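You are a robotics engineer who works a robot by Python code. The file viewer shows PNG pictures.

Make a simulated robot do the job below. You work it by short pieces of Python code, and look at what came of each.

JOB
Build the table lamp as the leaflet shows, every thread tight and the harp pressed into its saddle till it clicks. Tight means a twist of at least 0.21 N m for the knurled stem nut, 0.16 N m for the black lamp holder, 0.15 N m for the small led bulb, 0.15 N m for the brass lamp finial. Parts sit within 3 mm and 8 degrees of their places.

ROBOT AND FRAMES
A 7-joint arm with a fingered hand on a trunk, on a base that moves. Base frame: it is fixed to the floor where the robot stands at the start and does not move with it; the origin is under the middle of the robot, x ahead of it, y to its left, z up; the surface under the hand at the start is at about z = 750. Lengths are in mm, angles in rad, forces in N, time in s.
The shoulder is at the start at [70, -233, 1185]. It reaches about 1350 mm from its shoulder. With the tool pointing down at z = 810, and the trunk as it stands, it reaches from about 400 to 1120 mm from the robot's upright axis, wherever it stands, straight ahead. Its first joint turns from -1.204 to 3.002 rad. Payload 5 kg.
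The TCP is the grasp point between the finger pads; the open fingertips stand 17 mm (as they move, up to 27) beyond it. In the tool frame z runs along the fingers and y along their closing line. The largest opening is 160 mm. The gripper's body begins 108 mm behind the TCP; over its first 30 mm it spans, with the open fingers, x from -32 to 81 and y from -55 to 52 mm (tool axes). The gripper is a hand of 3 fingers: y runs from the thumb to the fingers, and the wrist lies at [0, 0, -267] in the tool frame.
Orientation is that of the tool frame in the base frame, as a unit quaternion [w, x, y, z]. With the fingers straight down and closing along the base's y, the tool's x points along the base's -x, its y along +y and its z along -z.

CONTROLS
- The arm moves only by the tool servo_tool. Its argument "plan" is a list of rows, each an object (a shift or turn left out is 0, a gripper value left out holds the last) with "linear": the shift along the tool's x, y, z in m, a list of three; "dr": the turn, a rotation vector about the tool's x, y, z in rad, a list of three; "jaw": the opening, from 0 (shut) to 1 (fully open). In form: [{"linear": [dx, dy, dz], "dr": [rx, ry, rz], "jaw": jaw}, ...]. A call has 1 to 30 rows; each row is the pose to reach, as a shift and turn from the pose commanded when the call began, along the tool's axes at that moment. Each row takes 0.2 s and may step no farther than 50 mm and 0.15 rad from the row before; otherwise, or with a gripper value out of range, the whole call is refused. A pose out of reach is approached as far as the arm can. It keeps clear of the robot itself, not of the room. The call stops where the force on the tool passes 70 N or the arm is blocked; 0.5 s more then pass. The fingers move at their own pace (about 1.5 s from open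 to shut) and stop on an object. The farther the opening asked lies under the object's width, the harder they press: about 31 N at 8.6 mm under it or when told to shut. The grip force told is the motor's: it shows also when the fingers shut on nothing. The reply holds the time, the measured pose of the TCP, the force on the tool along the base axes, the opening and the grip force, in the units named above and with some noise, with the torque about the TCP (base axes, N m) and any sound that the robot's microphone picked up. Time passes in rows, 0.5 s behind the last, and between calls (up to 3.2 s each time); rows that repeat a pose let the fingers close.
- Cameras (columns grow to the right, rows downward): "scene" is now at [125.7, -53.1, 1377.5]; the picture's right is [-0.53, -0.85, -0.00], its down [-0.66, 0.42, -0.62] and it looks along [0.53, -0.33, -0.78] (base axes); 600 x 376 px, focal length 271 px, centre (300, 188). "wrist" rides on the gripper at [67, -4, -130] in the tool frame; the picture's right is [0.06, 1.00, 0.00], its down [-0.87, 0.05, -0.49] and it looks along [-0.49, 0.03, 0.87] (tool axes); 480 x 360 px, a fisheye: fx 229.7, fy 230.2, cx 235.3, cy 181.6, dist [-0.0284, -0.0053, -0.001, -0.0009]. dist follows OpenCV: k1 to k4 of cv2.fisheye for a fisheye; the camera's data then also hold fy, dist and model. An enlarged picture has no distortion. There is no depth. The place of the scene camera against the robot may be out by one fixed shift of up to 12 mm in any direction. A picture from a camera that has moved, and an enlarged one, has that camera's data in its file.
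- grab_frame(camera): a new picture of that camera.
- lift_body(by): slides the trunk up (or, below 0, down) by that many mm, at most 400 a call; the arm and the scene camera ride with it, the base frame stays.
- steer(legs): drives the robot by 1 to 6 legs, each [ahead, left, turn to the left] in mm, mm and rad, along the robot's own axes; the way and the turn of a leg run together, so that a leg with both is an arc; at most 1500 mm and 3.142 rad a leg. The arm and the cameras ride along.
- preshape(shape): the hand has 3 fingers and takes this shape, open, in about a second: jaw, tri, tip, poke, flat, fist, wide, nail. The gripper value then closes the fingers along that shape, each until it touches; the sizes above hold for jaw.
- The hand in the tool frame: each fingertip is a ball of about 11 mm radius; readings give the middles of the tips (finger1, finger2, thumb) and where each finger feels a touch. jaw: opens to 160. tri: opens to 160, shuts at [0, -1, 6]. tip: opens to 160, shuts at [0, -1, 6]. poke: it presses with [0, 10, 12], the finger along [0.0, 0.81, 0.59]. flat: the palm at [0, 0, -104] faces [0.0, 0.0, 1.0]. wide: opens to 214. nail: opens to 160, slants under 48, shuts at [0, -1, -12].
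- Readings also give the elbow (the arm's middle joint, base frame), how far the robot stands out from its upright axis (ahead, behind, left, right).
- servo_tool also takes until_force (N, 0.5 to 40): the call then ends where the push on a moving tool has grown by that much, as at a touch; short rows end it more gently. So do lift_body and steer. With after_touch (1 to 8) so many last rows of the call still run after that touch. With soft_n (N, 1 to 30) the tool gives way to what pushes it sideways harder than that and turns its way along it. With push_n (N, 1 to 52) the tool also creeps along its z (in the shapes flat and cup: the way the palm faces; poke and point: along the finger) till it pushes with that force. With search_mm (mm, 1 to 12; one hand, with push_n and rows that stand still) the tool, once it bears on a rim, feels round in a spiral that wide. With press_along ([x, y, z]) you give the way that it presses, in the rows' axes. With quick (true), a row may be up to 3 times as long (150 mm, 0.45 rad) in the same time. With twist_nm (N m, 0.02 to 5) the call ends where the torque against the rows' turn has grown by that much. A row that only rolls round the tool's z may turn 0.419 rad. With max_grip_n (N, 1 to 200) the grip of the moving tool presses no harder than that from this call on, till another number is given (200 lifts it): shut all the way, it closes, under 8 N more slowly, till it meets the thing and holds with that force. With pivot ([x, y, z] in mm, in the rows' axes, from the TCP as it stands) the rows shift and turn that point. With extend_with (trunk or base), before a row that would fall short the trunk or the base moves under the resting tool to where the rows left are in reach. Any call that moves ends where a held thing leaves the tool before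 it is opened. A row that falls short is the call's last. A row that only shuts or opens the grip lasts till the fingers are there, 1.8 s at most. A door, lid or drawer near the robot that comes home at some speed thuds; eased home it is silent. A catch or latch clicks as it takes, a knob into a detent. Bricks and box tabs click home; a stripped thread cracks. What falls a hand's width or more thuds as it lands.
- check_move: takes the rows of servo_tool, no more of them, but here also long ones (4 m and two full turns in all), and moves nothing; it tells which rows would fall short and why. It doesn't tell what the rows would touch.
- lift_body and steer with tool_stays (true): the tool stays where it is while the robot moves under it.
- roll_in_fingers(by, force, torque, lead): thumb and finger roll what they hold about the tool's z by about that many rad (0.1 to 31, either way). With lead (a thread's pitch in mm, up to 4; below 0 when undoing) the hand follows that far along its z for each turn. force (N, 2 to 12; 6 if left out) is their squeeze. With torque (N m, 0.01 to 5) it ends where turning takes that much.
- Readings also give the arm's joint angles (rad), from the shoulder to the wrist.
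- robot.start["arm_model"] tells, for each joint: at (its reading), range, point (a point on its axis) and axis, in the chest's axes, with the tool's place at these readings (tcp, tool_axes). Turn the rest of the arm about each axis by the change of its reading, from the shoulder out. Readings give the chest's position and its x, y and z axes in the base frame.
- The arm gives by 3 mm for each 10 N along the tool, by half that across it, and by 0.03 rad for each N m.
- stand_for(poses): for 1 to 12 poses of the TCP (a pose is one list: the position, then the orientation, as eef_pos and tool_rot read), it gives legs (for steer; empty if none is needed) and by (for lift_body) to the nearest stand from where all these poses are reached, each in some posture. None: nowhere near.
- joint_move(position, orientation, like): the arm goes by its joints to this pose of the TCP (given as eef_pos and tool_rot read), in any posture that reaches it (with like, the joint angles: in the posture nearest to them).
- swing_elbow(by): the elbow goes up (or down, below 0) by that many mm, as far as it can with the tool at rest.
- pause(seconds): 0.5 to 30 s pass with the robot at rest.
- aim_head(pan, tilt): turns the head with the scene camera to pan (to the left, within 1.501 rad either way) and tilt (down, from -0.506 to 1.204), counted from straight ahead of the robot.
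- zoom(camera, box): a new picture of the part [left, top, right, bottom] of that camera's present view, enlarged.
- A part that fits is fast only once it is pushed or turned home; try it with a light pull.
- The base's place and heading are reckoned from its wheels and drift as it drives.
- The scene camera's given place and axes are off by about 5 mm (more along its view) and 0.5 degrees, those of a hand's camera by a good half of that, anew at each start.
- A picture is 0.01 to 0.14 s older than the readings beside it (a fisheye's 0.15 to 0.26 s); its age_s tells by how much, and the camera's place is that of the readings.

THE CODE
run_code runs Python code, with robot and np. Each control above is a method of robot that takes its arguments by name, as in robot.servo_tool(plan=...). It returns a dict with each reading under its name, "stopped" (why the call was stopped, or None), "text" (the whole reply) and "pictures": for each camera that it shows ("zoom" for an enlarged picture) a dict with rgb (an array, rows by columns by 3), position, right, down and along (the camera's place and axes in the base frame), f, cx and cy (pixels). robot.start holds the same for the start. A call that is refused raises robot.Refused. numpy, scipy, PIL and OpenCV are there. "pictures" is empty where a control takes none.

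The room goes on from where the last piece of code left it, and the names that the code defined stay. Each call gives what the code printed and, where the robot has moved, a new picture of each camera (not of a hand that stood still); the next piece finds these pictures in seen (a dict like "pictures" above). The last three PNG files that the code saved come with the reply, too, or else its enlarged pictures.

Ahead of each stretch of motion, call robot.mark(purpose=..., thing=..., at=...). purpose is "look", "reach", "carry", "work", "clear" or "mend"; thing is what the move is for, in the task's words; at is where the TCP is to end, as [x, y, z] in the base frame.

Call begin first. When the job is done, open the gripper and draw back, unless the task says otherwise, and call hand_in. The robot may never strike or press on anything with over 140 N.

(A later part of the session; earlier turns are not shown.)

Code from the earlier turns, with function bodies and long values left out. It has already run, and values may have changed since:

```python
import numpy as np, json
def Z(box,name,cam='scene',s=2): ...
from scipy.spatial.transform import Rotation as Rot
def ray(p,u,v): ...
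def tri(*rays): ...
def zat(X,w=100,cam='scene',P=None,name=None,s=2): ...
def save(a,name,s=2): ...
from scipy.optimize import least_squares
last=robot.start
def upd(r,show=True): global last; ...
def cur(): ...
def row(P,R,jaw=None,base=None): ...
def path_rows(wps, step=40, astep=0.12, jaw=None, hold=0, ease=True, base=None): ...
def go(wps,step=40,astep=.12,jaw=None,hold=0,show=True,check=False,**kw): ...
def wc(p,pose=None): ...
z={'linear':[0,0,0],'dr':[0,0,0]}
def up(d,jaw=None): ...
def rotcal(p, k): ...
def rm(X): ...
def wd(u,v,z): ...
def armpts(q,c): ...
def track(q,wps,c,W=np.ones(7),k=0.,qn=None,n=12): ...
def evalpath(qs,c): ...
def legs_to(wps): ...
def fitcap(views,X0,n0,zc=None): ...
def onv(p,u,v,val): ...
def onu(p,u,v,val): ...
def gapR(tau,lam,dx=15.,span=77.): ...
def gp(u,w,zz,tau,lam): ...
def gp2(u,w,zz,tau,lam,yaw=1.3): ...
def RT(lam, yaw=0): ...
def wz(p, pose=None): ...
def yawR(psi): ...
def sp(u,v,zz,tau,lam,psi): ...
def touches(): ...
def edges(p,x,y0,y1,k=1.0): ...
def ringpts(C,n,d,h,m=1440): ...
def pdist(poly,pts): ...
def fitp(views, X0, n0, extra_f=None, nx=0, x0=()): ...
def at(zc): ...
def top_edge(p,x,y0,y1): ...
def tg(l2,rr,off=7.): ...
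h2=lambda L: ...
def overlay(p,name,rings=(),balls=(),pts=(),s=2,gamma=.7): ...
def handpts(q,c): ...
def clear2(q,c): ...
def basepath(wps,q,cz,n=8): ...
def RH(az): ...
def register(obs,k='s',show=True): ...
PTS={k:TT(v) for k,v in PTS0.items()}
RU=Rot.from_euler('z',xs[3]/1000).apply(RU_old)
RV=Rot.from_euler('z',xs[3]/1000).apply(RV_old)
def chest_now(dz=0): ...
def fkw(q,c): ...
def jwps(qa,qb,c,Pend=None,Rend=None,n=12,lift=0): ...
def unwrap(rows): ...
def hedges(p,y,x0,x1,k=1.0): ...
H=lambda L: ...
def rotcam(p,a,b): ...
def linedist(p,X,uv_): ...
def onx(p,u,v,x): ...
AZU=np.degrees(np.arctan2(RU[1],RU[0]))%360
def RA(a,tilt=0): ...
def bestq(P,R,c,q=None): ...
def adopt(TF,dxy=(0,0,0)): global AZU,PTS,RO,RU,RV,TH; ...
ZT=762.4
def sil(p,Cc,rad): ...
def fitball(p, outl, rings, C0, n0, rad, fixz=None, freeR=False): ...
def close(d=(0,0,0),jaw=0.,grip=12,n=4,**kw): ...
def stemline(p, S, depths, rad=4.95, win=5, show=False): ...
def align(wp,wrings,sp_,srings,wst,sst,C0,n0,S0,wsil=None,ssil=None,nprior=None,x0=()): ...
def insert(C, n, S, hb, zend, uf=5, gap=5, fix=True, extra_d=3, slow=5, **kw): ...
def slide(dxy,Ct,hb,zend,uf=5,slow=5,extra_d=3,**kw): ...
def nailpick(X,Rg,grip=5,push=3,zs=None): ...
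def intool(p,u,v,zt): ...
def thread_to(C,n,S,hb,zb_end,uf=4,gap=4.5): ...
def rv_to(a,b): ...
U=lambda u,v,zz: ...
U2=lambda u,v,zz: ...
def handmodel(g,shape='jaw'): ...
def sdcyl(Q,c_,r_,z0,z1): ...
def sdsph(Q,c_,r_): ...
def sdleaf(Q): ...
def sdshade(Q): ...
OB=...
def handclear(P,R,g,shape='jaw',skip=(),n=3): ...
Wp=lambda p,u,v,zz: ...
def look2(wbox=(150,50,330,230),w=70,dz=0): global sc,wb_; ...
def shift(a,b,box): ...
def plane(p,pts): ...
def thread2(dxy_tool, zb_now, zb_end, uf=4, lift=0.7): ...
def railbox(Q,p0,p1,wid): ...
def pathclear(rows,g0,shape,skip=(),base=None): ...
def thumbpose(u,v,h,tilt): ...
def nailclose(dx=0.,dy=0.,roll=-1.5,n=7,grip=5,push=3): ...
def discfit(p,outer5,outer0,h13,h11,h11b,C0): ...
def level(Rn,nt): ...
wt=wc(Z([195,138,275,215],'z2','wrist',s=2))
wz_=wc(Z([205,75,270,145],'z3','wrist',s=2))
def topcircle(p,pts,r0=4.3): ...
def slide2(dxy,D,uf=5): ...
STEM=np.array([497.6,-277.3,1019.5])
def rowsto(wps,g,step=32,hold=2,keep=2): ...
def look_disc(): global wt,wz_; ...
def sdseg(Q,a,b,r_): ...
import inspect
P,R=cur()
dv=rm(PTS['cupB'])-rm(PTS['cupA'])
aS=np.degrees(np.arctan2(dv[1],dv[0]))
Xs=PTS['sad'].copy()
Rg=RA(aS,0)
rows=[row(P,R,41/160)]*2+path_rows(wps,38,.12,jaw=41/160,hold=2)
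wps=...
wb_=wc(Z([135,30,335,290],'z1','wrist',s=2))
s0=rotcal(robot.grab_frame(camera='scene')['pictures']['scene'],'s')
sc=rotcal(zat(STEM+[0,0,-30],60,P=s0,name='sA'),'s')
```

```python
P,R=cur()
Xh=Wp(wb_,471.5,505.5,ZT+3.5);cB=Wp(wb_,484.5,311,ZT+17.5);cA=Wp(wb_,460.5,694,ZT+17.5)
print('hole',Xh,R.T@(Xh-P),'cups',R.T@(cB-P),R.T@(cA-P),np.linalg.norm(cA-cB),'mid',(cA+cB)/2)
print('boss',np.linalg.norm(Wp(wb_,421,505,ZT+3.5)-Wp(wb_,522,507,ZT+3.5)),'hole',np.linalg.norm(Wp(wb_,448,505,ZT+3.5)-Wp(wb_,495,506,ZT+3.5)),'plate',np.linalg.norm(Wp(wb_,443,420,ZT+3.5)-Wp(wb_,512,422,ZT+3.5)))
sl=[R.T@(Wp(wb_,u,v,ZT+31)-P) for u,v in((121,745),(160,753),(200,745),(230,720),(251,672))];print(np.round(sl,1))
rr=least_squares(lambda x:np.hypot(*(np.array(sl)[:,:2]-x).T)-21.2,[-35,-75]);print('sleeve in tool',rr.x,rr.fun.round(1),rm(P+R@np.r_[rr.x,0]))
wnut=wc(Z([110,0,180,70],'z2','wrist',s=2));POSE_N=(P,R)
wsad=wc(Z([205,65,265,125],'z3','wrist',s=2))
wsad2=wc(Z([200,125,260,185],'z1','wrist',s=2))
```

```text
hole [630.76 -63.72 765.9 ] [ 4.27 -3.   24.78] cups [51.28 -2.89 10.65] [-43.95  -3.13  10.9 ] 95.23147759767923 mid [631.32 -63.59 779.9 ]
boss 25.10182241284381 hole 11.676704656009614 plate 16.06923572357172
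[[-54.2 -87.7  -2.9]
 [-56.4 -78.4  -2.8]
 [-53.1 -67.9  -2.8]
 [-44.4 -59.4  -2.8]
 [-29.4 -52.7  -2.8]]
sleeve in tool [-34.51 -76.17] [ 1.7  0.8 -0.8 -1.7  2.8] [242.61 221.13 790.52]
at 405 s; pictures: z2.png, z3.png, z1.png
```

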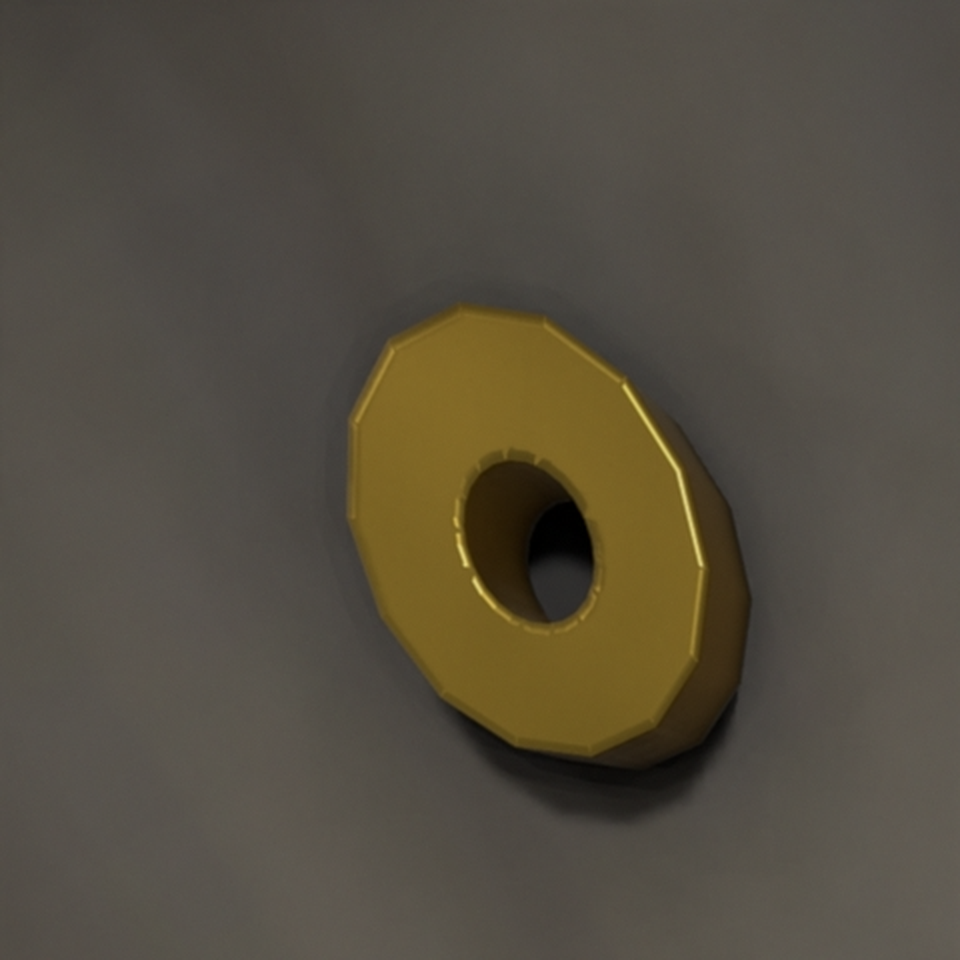

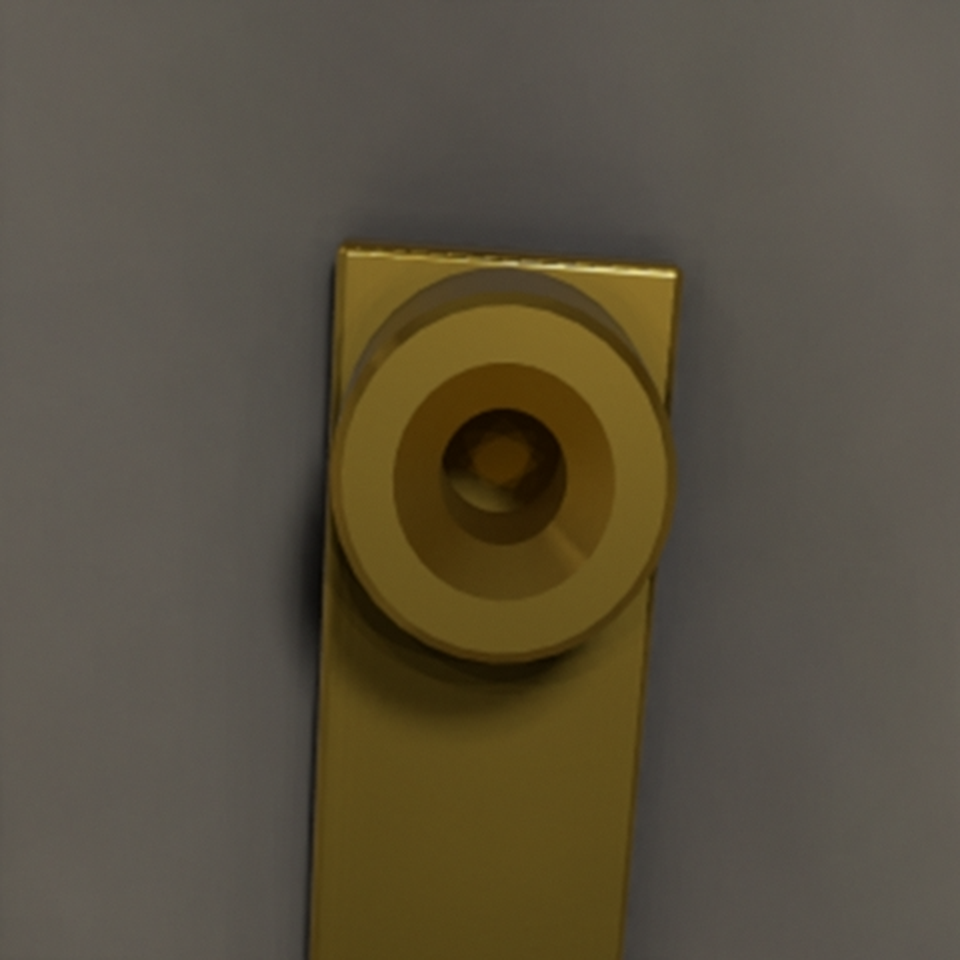

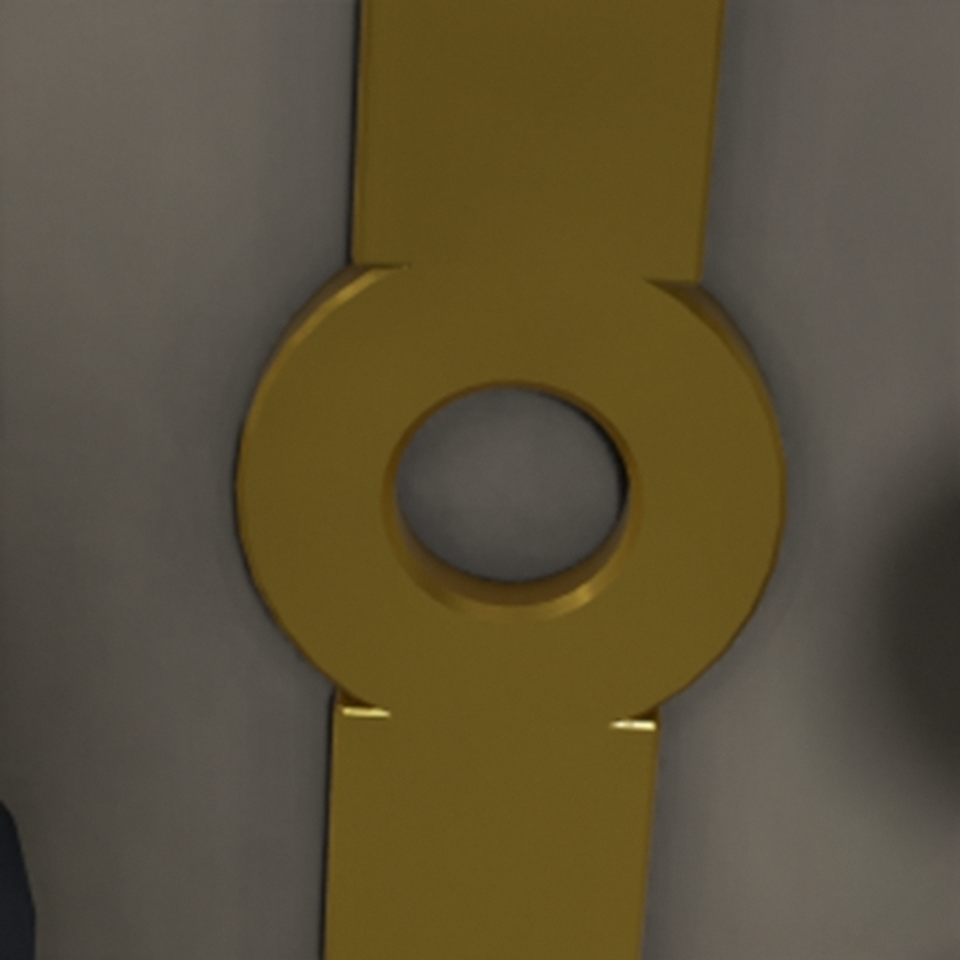

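```python
X=(Xh+(cA+cB)/2)/2
d=cB-cA;aS=np.degrees(np.arctan2(d[1],d[0]))-AZU;aS=(aS+180)%360-180;print(aS)
Rn=RA(aS,0)@Rot.from_euler('x',-0.8,degrees=True).as_matrix()
X=X+Rn[:,1]*0.7
go([(np.r_[X[:2],775],Rn),(np.r_[X[:2],763.],Rn)],step=12,until_force=4)
nailclose(roll=0,n=6)
look_disc()
```

```text
-27.585390718132658
t 406.1 stop None pos [630.6, -63.5, 763.5] az 198.9 tilt -0.1 roll 0.6 F [0.1, -0.8, -0.1] T [0.0, 0.01, 0.0] gap 38.6 grip 0.2
     {'fingertips': [[14.6, 30.6, -12.1], [-16.0, 29.8, -11.8], [-0.1, -32.5, -14.1]], 'joint angles': [1.517, 0.251, -2.136, 1.827, -1.016, -0.185, 0.63], 'elbow': [441.4, -371.2, 1349.8], "joints allow a turn about the tool's z of": [2.443, -3.84]}
t 407.8 stop None pos [631.1, -63.4, 761.4] az 198.9 tilt -0.1 roll 0.6 F [0.2, -1.1, 4.9] T [-0.02, 0.01, 0.04] gap 39.0 grip 0.1
     {'mean force': [-0.12, -0.5, 1.48], 'fingertips': [[14.6, 30.6, -12.1], [-16.0, 29.8, -11.8], [0.3, -31.1, -12.8]], 'touch': [[13.2, 24.7, -0.7], [-17.0, 24.3, -1.5], [0.2, -31.3, -1.2]], 'joint angles': [1.511, 0.25, -2.138, 1.822, -1.014, -0.188, 0.627], 'elbow': [439.6, -371.9, 1351.8], "joints allow a turn about the tool's z of": [2.443, -3.665]}
['mean force: [-0.12, -0.5, 1.48]', 'touch: [[13.2, 24.7, -0.7], [-17.0, 24.3, -1.5], [0.2, -31.3, -1.2]]', "joints allow a turn about the tool's z of: [2.443, -3.665]"]
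t 409.1 stop None pos [629.9, -63.8, 761.0] az 198.9 tilt -0.1 roll 0.6 F [-1.0, -0.9, 5.9] T [-0.01, 0.0, 0.0] gap 14.1 grip 1.0
     {'mean force': [0.29, -0.7, 3.16], 'fingertips': [[14.5, 15.4, -12.6], [-15.0, 15.6, -10.6], [-0.5, -21.6, -12.5]], 'touch': [[14.9, 6.7, -5.3], [-11.9, 9.8, -0.7], [-0.7, -14.8, -2.4]], 'joint angles': [1.511, 0.251, -2.138, 1.824, -1.014, -0.19, 0.627], 'elbow': [439.9, -373.4, 1350.4], "joints allow a turn about the tool's z of": [2.443, -3.665]}
['mean force: [0.29, -0.7, 3.16]', 'touch: [[14.9, 6.7, -5.3], [-11.9, 9.8, -0.7], [-0.7, -14.8, -2.4]]', "joints allow a turn about the tool's z of: [2.443, -3.665]"]
at 409 s; pictures: scene, wrist, z2.png, z3.png
```

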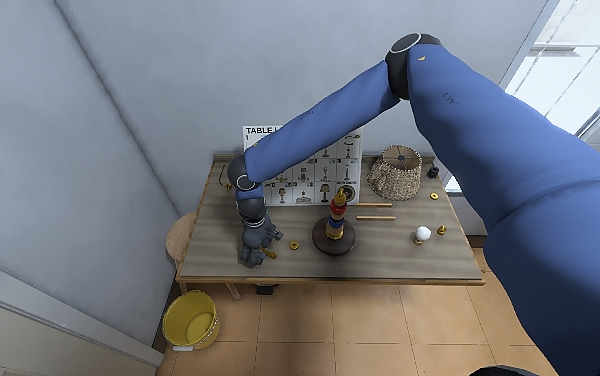

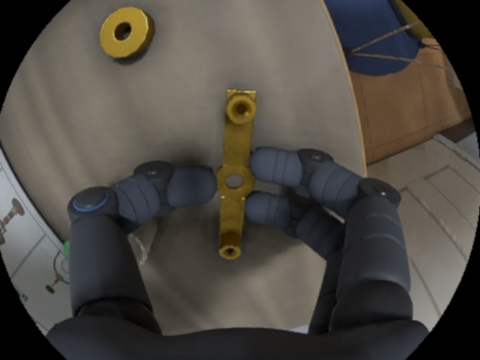

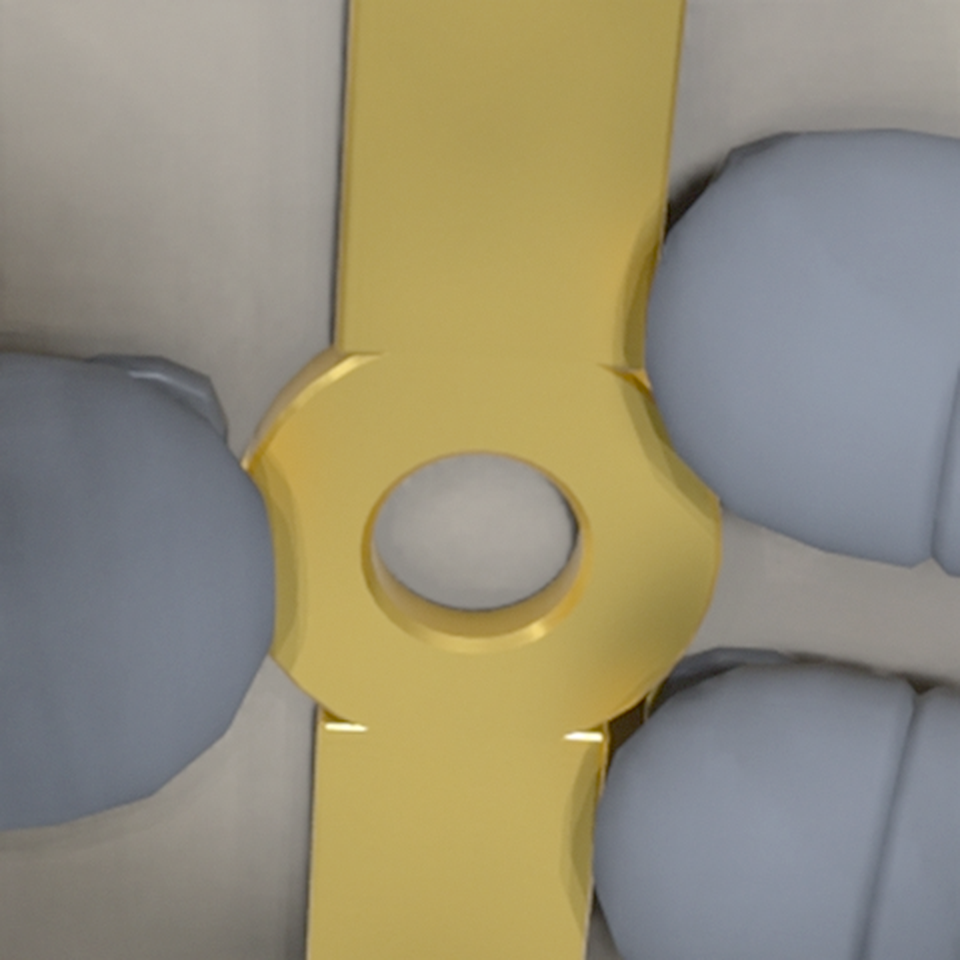

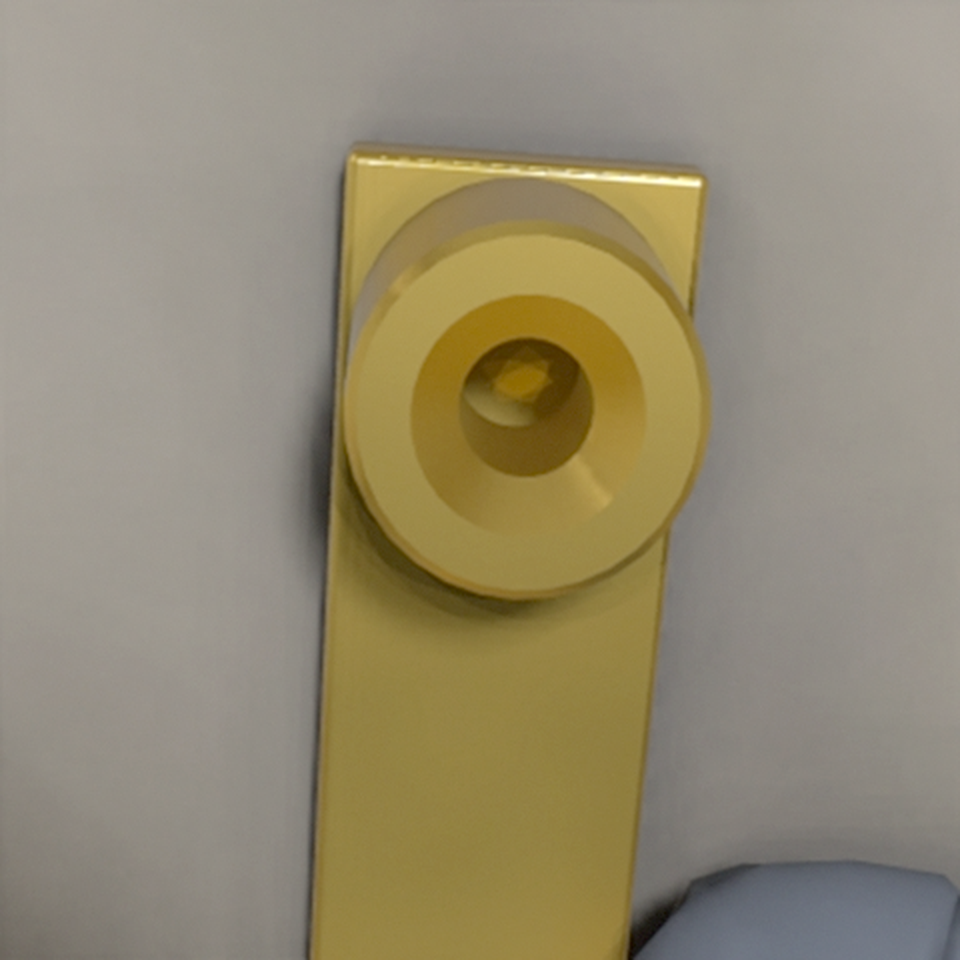

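```python
r=upd(robot.servo_tool(plan=[dict(z,jaw=0)]*2,push_n=3,max_grip_n=5))
assert last['gripper_force']>3.5
robot.mark(purpose='carry',thing='saddle',at=[497.6,-277.3,994.])
r=upd(robot.servo_tool(plan=[up(d) for d in (4,10,18,24,24)]))
look_disc()
```

```text
t 409.8 stop None pos [629.9, -63.8, 761.0] az 198.9 tilt -0.1 roll 0.6 F [-0.4, -0.7, 1.4] T [-0.04, -0.03, 0.01] gap 13.1 grip 5.0
     {'mean force': [0.4, -0.43, 3.96], 'fingertips': [[14.9, 14.6, -11.6], [-15.0, 15.6, -10.6], [-0.5, -21.6, -12.5]], 'touch': [[10.9, 6.3, -3.0], [-9.5, 9.4, -2.5], [-1.5, -14.0, -3.5]], 'joint angles': [1.511, 0.251, -2.136, 1.824, -1.014, -0.188, 0.627], 'elbow': [439.7, -372.8, 1349.1], "joints allow a turn about the tool's z of": [2.443, -3.84]}
t 411.2 stop None pos [631.7, -64.4, 784.5] az 198.9 tilt -0.1 roll 0.6 F [-0.2, 0.2, -0.2] T [0.01, 0.0, 0.01] gap 12.9 grip 5.1
     {'fingertips': [[14.9, 14.6, -11.6], [-15.0, 15.6, -10.6], [-0.3, -21.2, -13.3]], 'touch': [[10.1, 7.0, -3.0], [-8.5, 8.7, -1.9], [-0.8, -14.0, -4.3]], 'joint angles': [1.538, 0.26, -2.117, 1.854, -1.038, -0.173, 0.644], 'elbow': [435.5, -376.2, 1364.3], "joints allow a turn about the tool's z of": [2.443, -3.84]}
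at 411 s; pictures: scene, wrist, z2.png, z3.png
```

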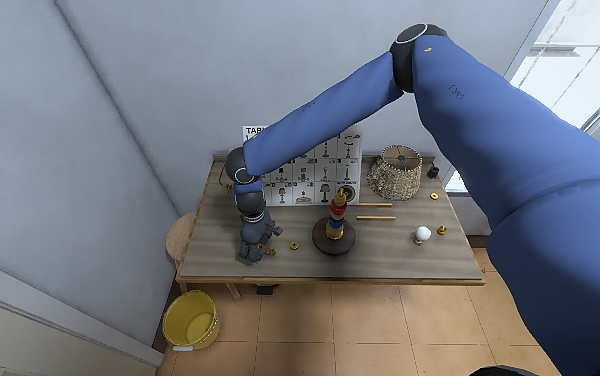

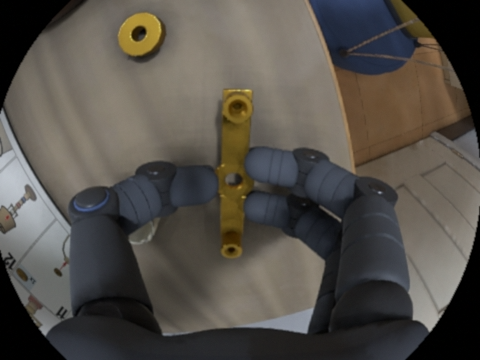

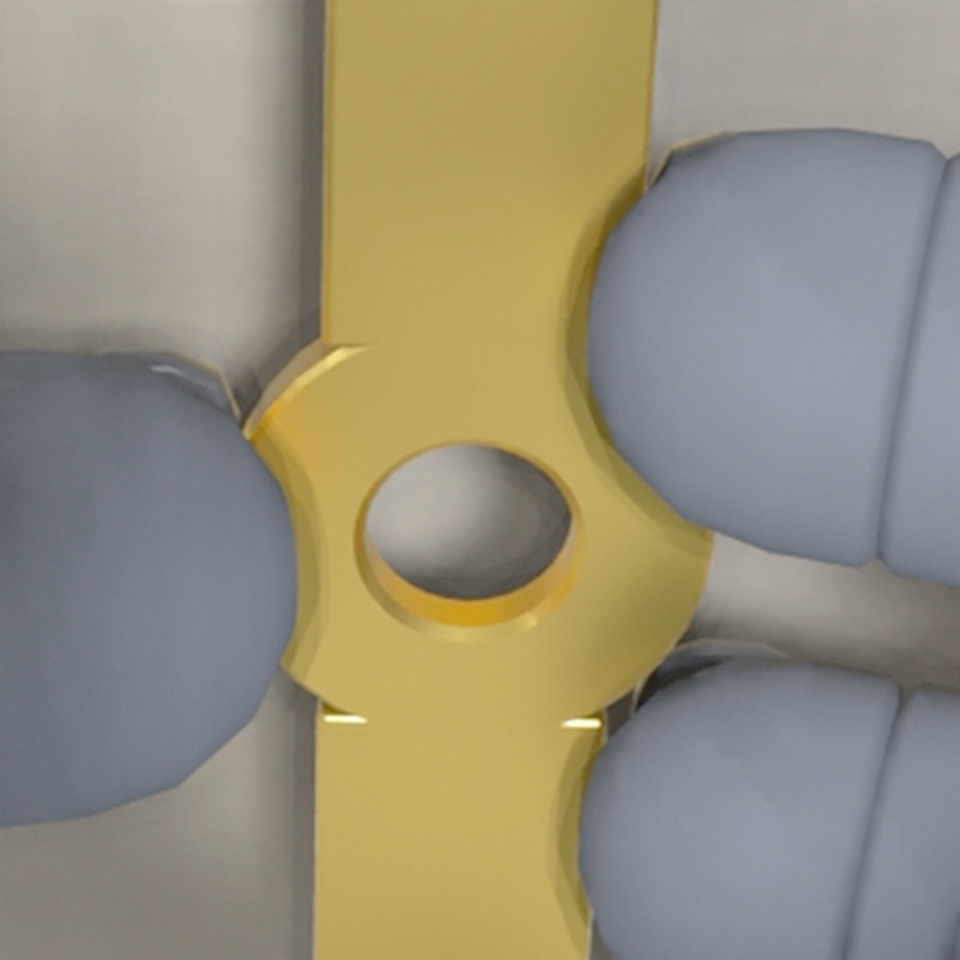

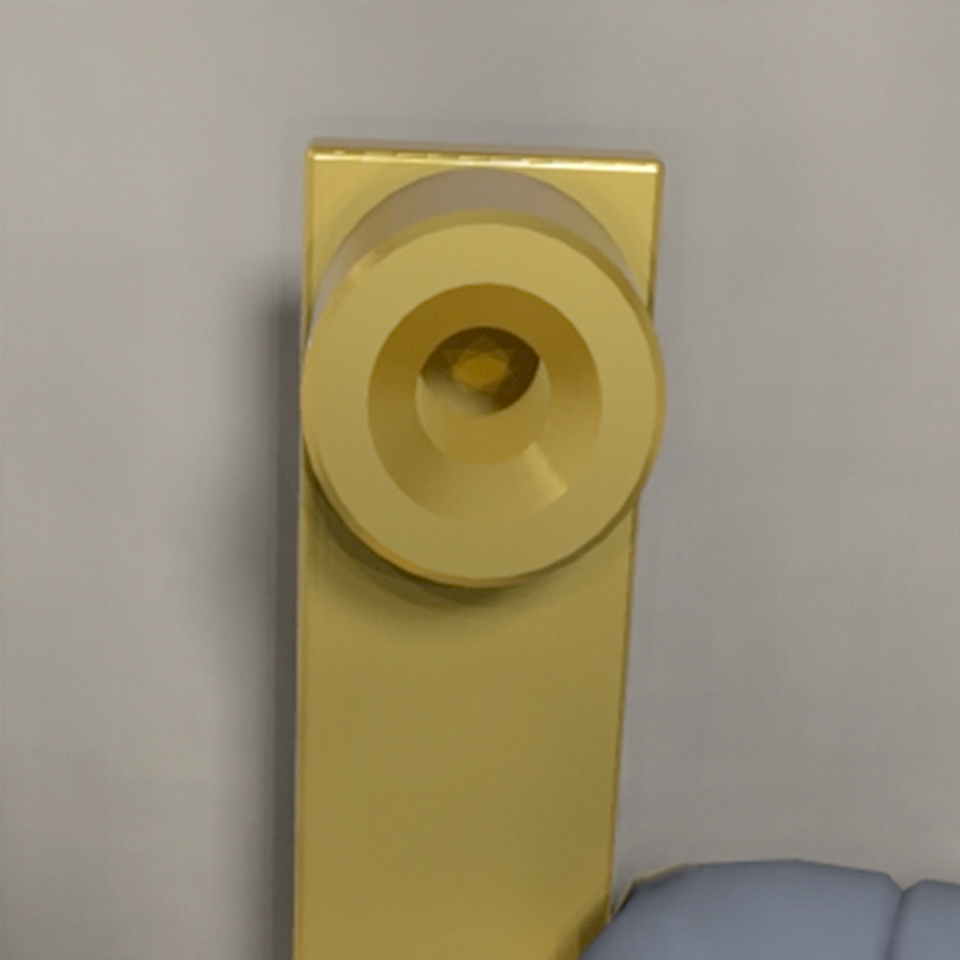

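```python
P,R=cur()
wsad2_=wsad2
dC=np.linalg.norm(Wp(wsad2,382,498,ZT+3.5)-Wp(wsad2,644,502,ZT+3.5));dB=np.linalg.norm(Wp(wsad2,236,485,ZT+3.5)-Wp(wsad2,787,495,ZT+3.5));dH=np.linalg.norm(Wp(wsad2,396,490,ZT+2.5)-Wp(wsad2,629,494,ZT+2.5));print(dC,dB,dH)
dcup=np.linalg.norm(Wp(wsad,333,475,ZT+17)-Wp(wsad,675,485,ZT+17));dcs=np.linalg.norm(Wp(wsad,393,478,ZT+17.5)-Wp(wsad,616,484,ZT+17.5));dch=np.linalg.norm(Wp(wsad,441,474,ZT+15)-Wp(wsad,567,479,ZT+15));print('cup',dcup,dcs,dch)
for zt in(-3.5,-4.5,-5.5):
    a,b=intool(wt,354,538,zt),intool(wt,586,542,zt);print(zt,(a+b)/2,np.linalg.norm(a-b),intool(wt,470,540,zt),intool(wz_,485,403,zt-14))
Ct=intool(wt,470,540,-4.5)+[0,0,3.5]
OB.pop('cupA',None);OB.pop('cupB',None)
Rs=RA(-35,0);Ps=np.r_[STEM[:2],STEM[2]+11]-Rs@Ct
wps=[(P+[0,0,70]-RV*5,R),(wd(290,140,975),RA(-30)),(wd(385,165,1050),RA(-33)),(Ps+[0,0,14]-RU*25,Rs),(Ps,Rs)]
rows=path_rows(wps,40,.12,hold=2);print(len(rows),pathclear(rows,13,'nail'))
print([np.round(rm(P+R@np.array(r_['linear'])*1000)).tolist() for r_ in rows])
```

```text
12.268305483052856 25.763135593493693 10.967938239572371
cup 14.713457644650989 9.56076271175931 5.496489132642921
-3.5 [-2.21 -0.89 -3.5 ] 12.552433445767809 [-2.21 -0.89 -3.5 ] [ 46.77  -1.85 -17.5 ]
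-4.5 [-1.65 -0.92 -4.5 ] 12.45337259992992 [-1.65 -0.92 -4.5 ] [ 46.97  -1.88 -18.5 ]
-5.5 [-1.08 -0.95 -5.5 ] 12.354311754092034 [-1.08 -0.95 -5.5 ] [ 47.17  -1.91 -19.5 ]
15 [(28.1, 'sleeve'), (61.0, 'sleeve'), (97.1, 'sleeve'), (132.3, 'sleeve'), (139.8, 'lamp'), (127.0, 'lamp'), (112.4, 'lamp'), (97.9, 'lamp'), (82.1, 'lamp'), (55.6, 'lamp'), (33.1, 'lamp'), (18.4, 'lamp'), (13.7, 'lamp'), (13.7, 'lamp'), (13.7, 'lamp')]
[[242.0, 138.0, 805.0], [242.0, 135.0, 843.0], [247.0, 134.0, 881.0], [259.0, 135.0, 917.0], [275.0, 137.0, 951.0], [295.0, 141.0, 983.0], [319.0, 147.0, 1011.0], [347.0, 154.0, 1036.0], [381.0, 164.0, 1050.0], [417.0, 175.0, 1049.0], [453.0, 186.0, 1045.0], [481.0, 188.0, 1036.0], [490.0, 188.0, 1030.0], [490.0, 188.0, 1030.0], [490.0, 188.0, 1030.0]]
at 411 s; pictures: none, as the robot has not moved
```

```python
Ct=intool(wt,470,540,-5.5)+[0,0,3.5];Ps=np.r_[STEM[:2],STEM[2]+11]-Rs@Ct
wps[-2:]=[(Ps+[0,0,14]-RU*25,Rs),(Ps,Rs)]
go(wps,step=40,hold=2)
look2((185,100,285,215),w=70,dz=0)
```

```text
t 414.3 stop None pos [495.0, -276.6, 1027.5] az 191.4 tilt -0.1 roll 0.1 F [-0.4, -0.2, -1.6] T [0.0, -0.03, 0.0] gap 12.3 grip 4.8
     {'mean force': [0.34, -0.09, -1.03], 'fingertips': [[14.9, 14.6, -11.6], [-15.2, 16.8, -11.1], [-0.3, -21.2, -13.3]], 'touch': [[9.8, 6.6, -2.0], [-9.5, 10.0, -0.6], [-1.0, -13.0, -4.0]], 'joint angles': [1.918, 0.791, -2.063, 2.19, -1.239, 0.058, 0.572], 'elbow': [166.6, -511.8, 1527.6], "joints allow a turn about the tool's z of": [2.443, -3.491]}
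at 414 s; pictures: scene, wrist, z1.png, sA.png
```

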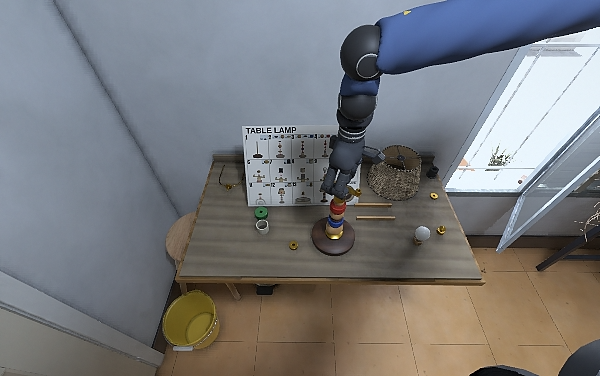

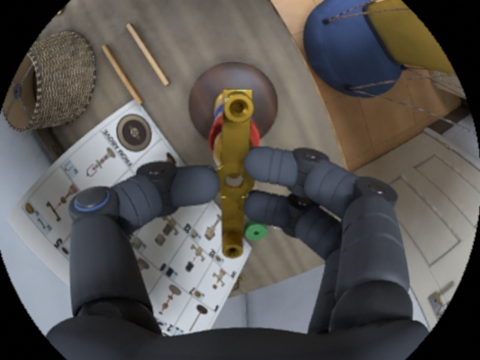

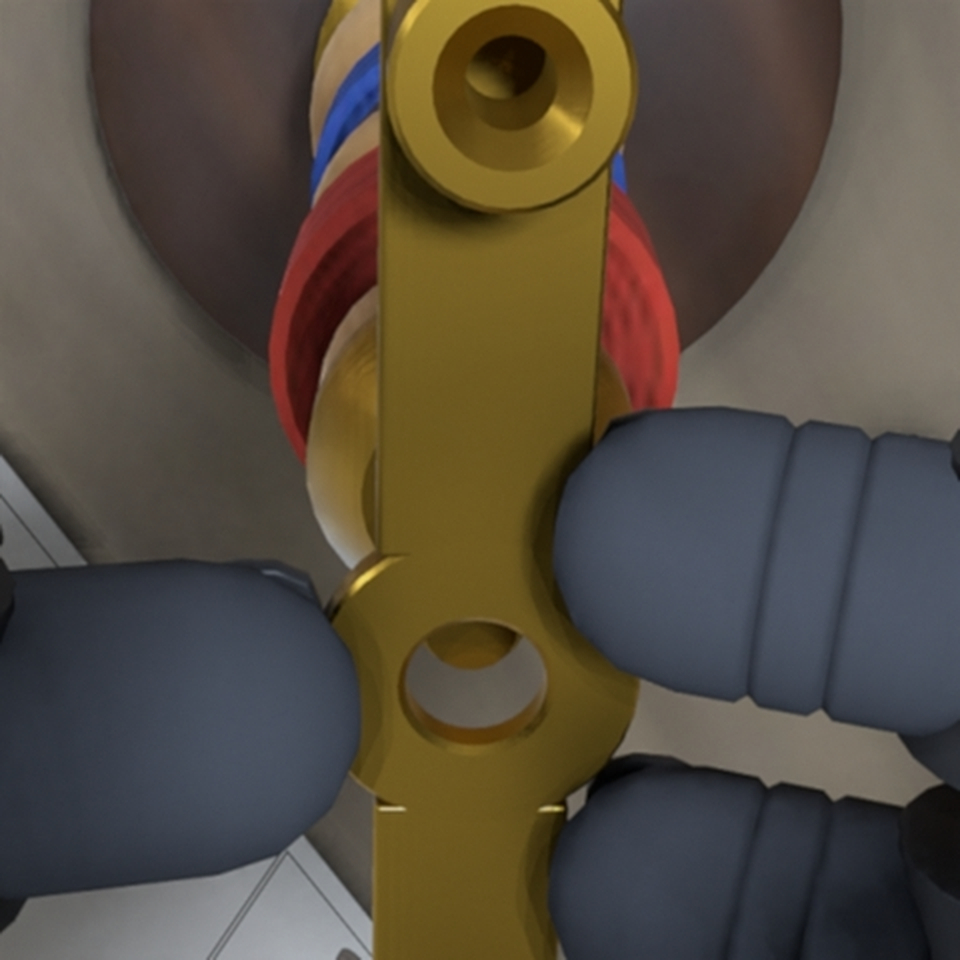

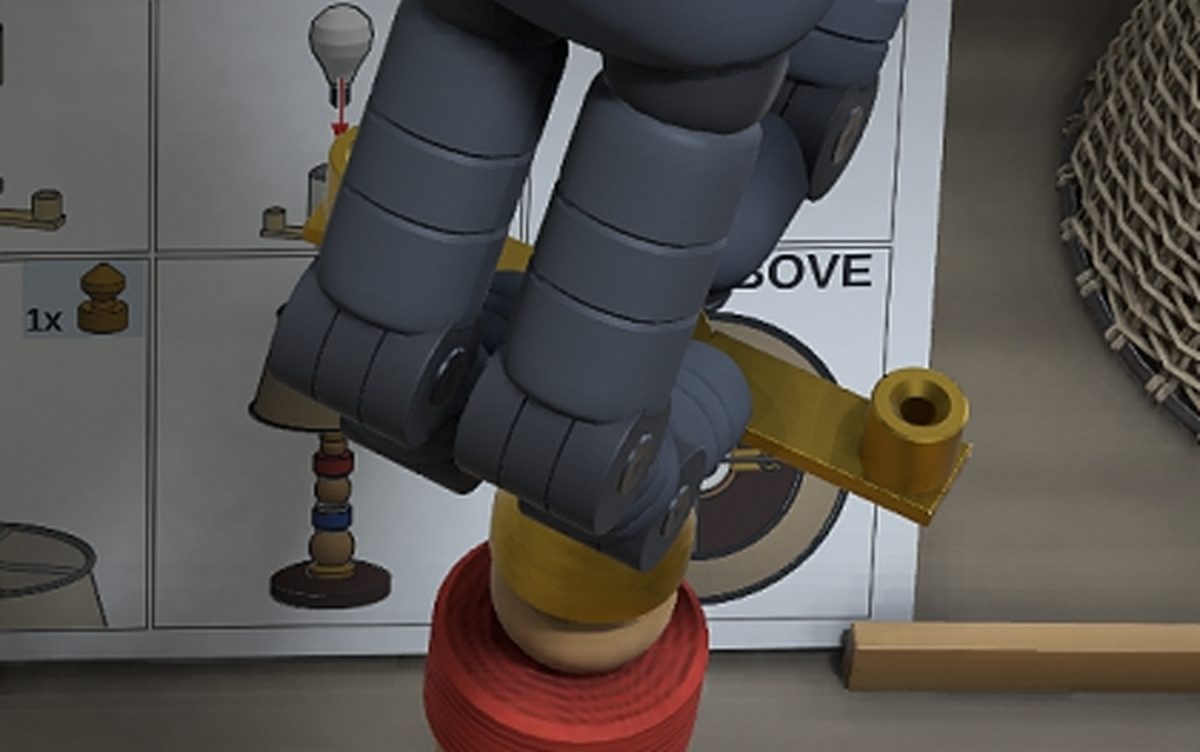

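```python
P,R=cur()
wt=wc(Z([220,165,250,195],'z2','wrist',s=2));save(np.clip((wt['rgb']/255.)**.6*290,0,255),'z2',2)
S=topcircle(wb_,[(428,645),(445,662),(470,670),(497,663),(517,642)],4.55)
Xc,e=tri(ray(wb_,*H([(513,87)])[0]),ray(sc,*H([(918,399)])[0]));print('cupB',R.T@(Xc-P),e)
for zt in(-4,-5,-6,-7):
    h_=intool(wb_,474,685,zt);print(zt,h_,'stem',R.T@(S-P),'cup',intool(wb_,513,87,zt-14),np.linalg.norm(intool(wb_,398,683,zt)-intool(wb_,549,687,zt)),np.linalg.norm(intool(wb_,433,85,zt-14)-intool(wb_,593,90,zt-14)))
```

```text
top circle [ 497.57 -277.14] free [ 498.07 -276.99    4.15]
cupB [ 48.62  -1.57 -19.93] [1.0053395326115442, 1.0053395326114467]
-4 [-1.7  -0.87 -4.  ] stem [-2.43 -1.05  7.99] cup [ 47.22  -1.45 -18.  ] 12.029850891192982 9.561110551563548
-5 [-1.14 -0.9  -5.  ] stem [-2.43 -1.05  7.99] cup [ 47.42  -1.48 -19.  ] 11.934538050454522 9.475906580930863
-6 [-0.57 -0.93 -6.  ] stem [-2.43 -1.05  7.99] cup [ 47.61  -1.51 -20.  ] 11.83922520971606 9.39070261029818
-7 [-0.01 -0.97 -7.  ] stem [-2.43 -1.05  7.99] cup [ 47.81  -1.54 -21.  ] 11.743912368977597 9.305498639665494
at 414 s; pictures: z2.png
```

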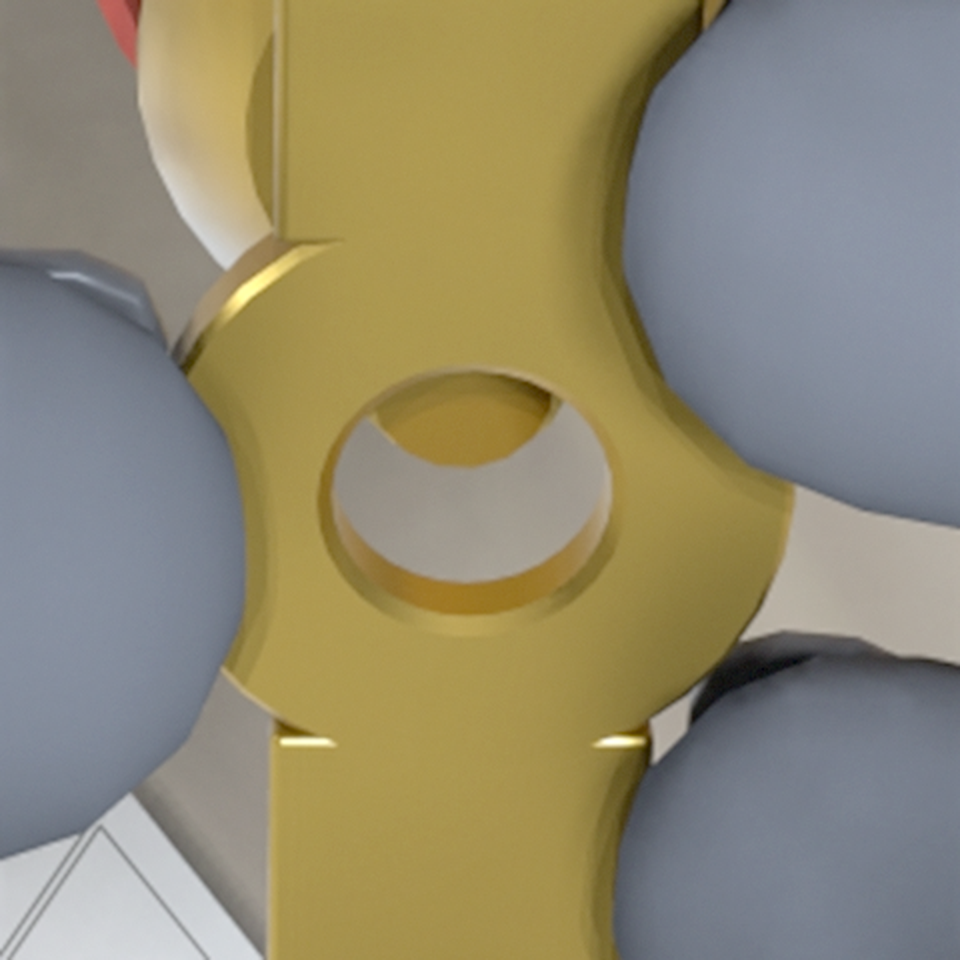

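```python
P,R=cur();d=R@np.array([-1.6,-.1,0]);d[2]=0
rows=[row(P+d-[0,0,k],R) for k in (3.5,6,8,9.5,11,13,16)]
r=upd(robot.servo_tool(plan=rows,until_force=3));print(P[2]-cur()[0][2])
wt=wc(Z([205,150,265,210],'z2','wrist',s=2));save(np.clip((wt['rgb']/255.)**.6*290,0,255),'z2',2)
```

```text
t 417.2 stop stopped in row 7: the force on the tool changed by as much as was asked; the commanded pose now lies on the row's line, as far along as the tool got pos [495.5, -276.4, 1010.7] az 191.4 tilt -0.1 roll 0.1 F [-1.0, -2.4, -0.5] T [-0.01, 0.01, 0.01] gap 12.3 grip 4.8
     {'fingertips': [[14.9, 14.6, -11.6], [-14.8, 15.8, -10.6], [-0.3, -21.2, -13.3]], 'touch': [[8.4, 7.0, -2.4], [-9.4, 8.9, -1.0], [-1.4, -13.1, -4.0]], 'joint angles': [1.892, 0.78, -2.075, 2.18, -1.22, 0.03, 0.571], 'elbow': [177.1, -512.2, 1519.4], "joints allow a turn about the tool's z of": [2.443, -3.491], 'stopped in row 7': "the force on the tool changed by as much as was asked; the commanded pose now lies on the row's line, as far along as the tool got"}
16.799999999999955
at 417 s; pictures: scene, wrist, z2.png
```

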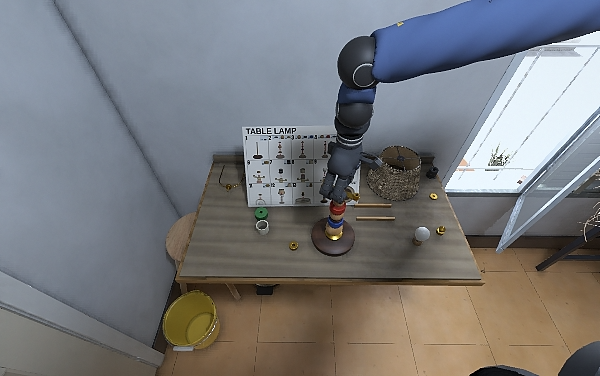

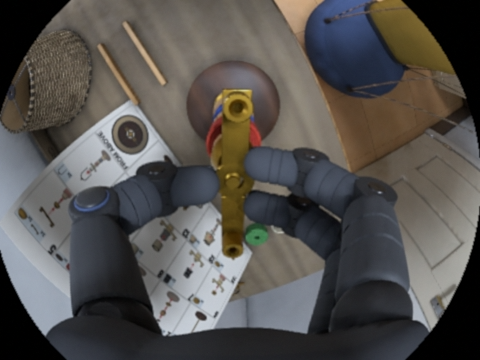

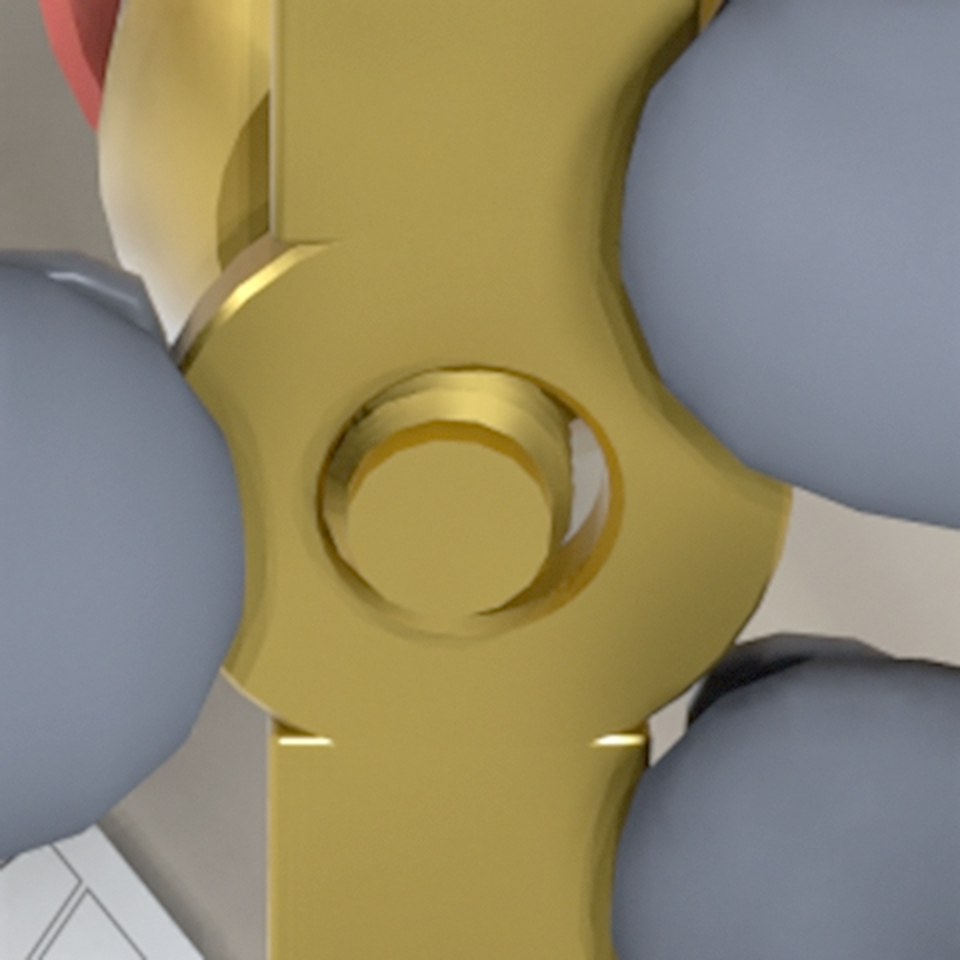

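```python
P,R=cur();Ht=np.array([-1.3,-.9,0.]);Hw=P+R@(Ht+[.4,-.9,0])
rows=[]
for s,dz in((.04,1),(.17,3.5),(.33,6.5),(.5,9.5),(.67,12),(.83,14.5),(.96,16.5),(1,18),(1,19.5),(1,21)):
    Ri=Rot.from_euler('z',35*s,degrees=True).as_matrix()@R
    rows.append(row(Hw-[0,0,dz]-Ri@Ht,Ri))
r=upd(robot.servo_tool(plan=rows,until_force=5));print(P[2]-cur()[0][2])
look2((175,100,295,235),w=70,dz=-20)
```

```text
t 420.1 stop stopped in row 10: the force on the tool changed by as much as was asked; the commanded pose now lies on the row's line, as far along as the tool got pos [495.9, -276.3, 993.4] az 225.6 tilt 0.3 roll 0.2 F [-0.2, -0.4, -0.2] T [-0.03, 0.04, -0.01] gap 12.3 grip 4.6
     {'fingertips': [[14.9, 14.6, -11.6], [-14.5, 16.0, -12.2], [-0.3, -21.2, -13.3]], 'touch': [[11.3, 5.9, -3.2], [-8.8, 8.9, -2.5], [-0.7, -13.6, -3.9]], 'joint angles': [1.873, 0.775, -2.105, 2.164, -1.189, 0.003, -0.044], 'elbow': [181.4, -514.0, 1515.4], "joints allow a turn about the tool's z of": [2.967, -2.967], 'stopped in row 10': "the force on the tool changed by as much as was asked; the commanded pose now lies on the row's line, as far along as the tool got"}
17.300000000000068
at 420 s; pictures: scene, wrist, z1.png, sA.png
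```

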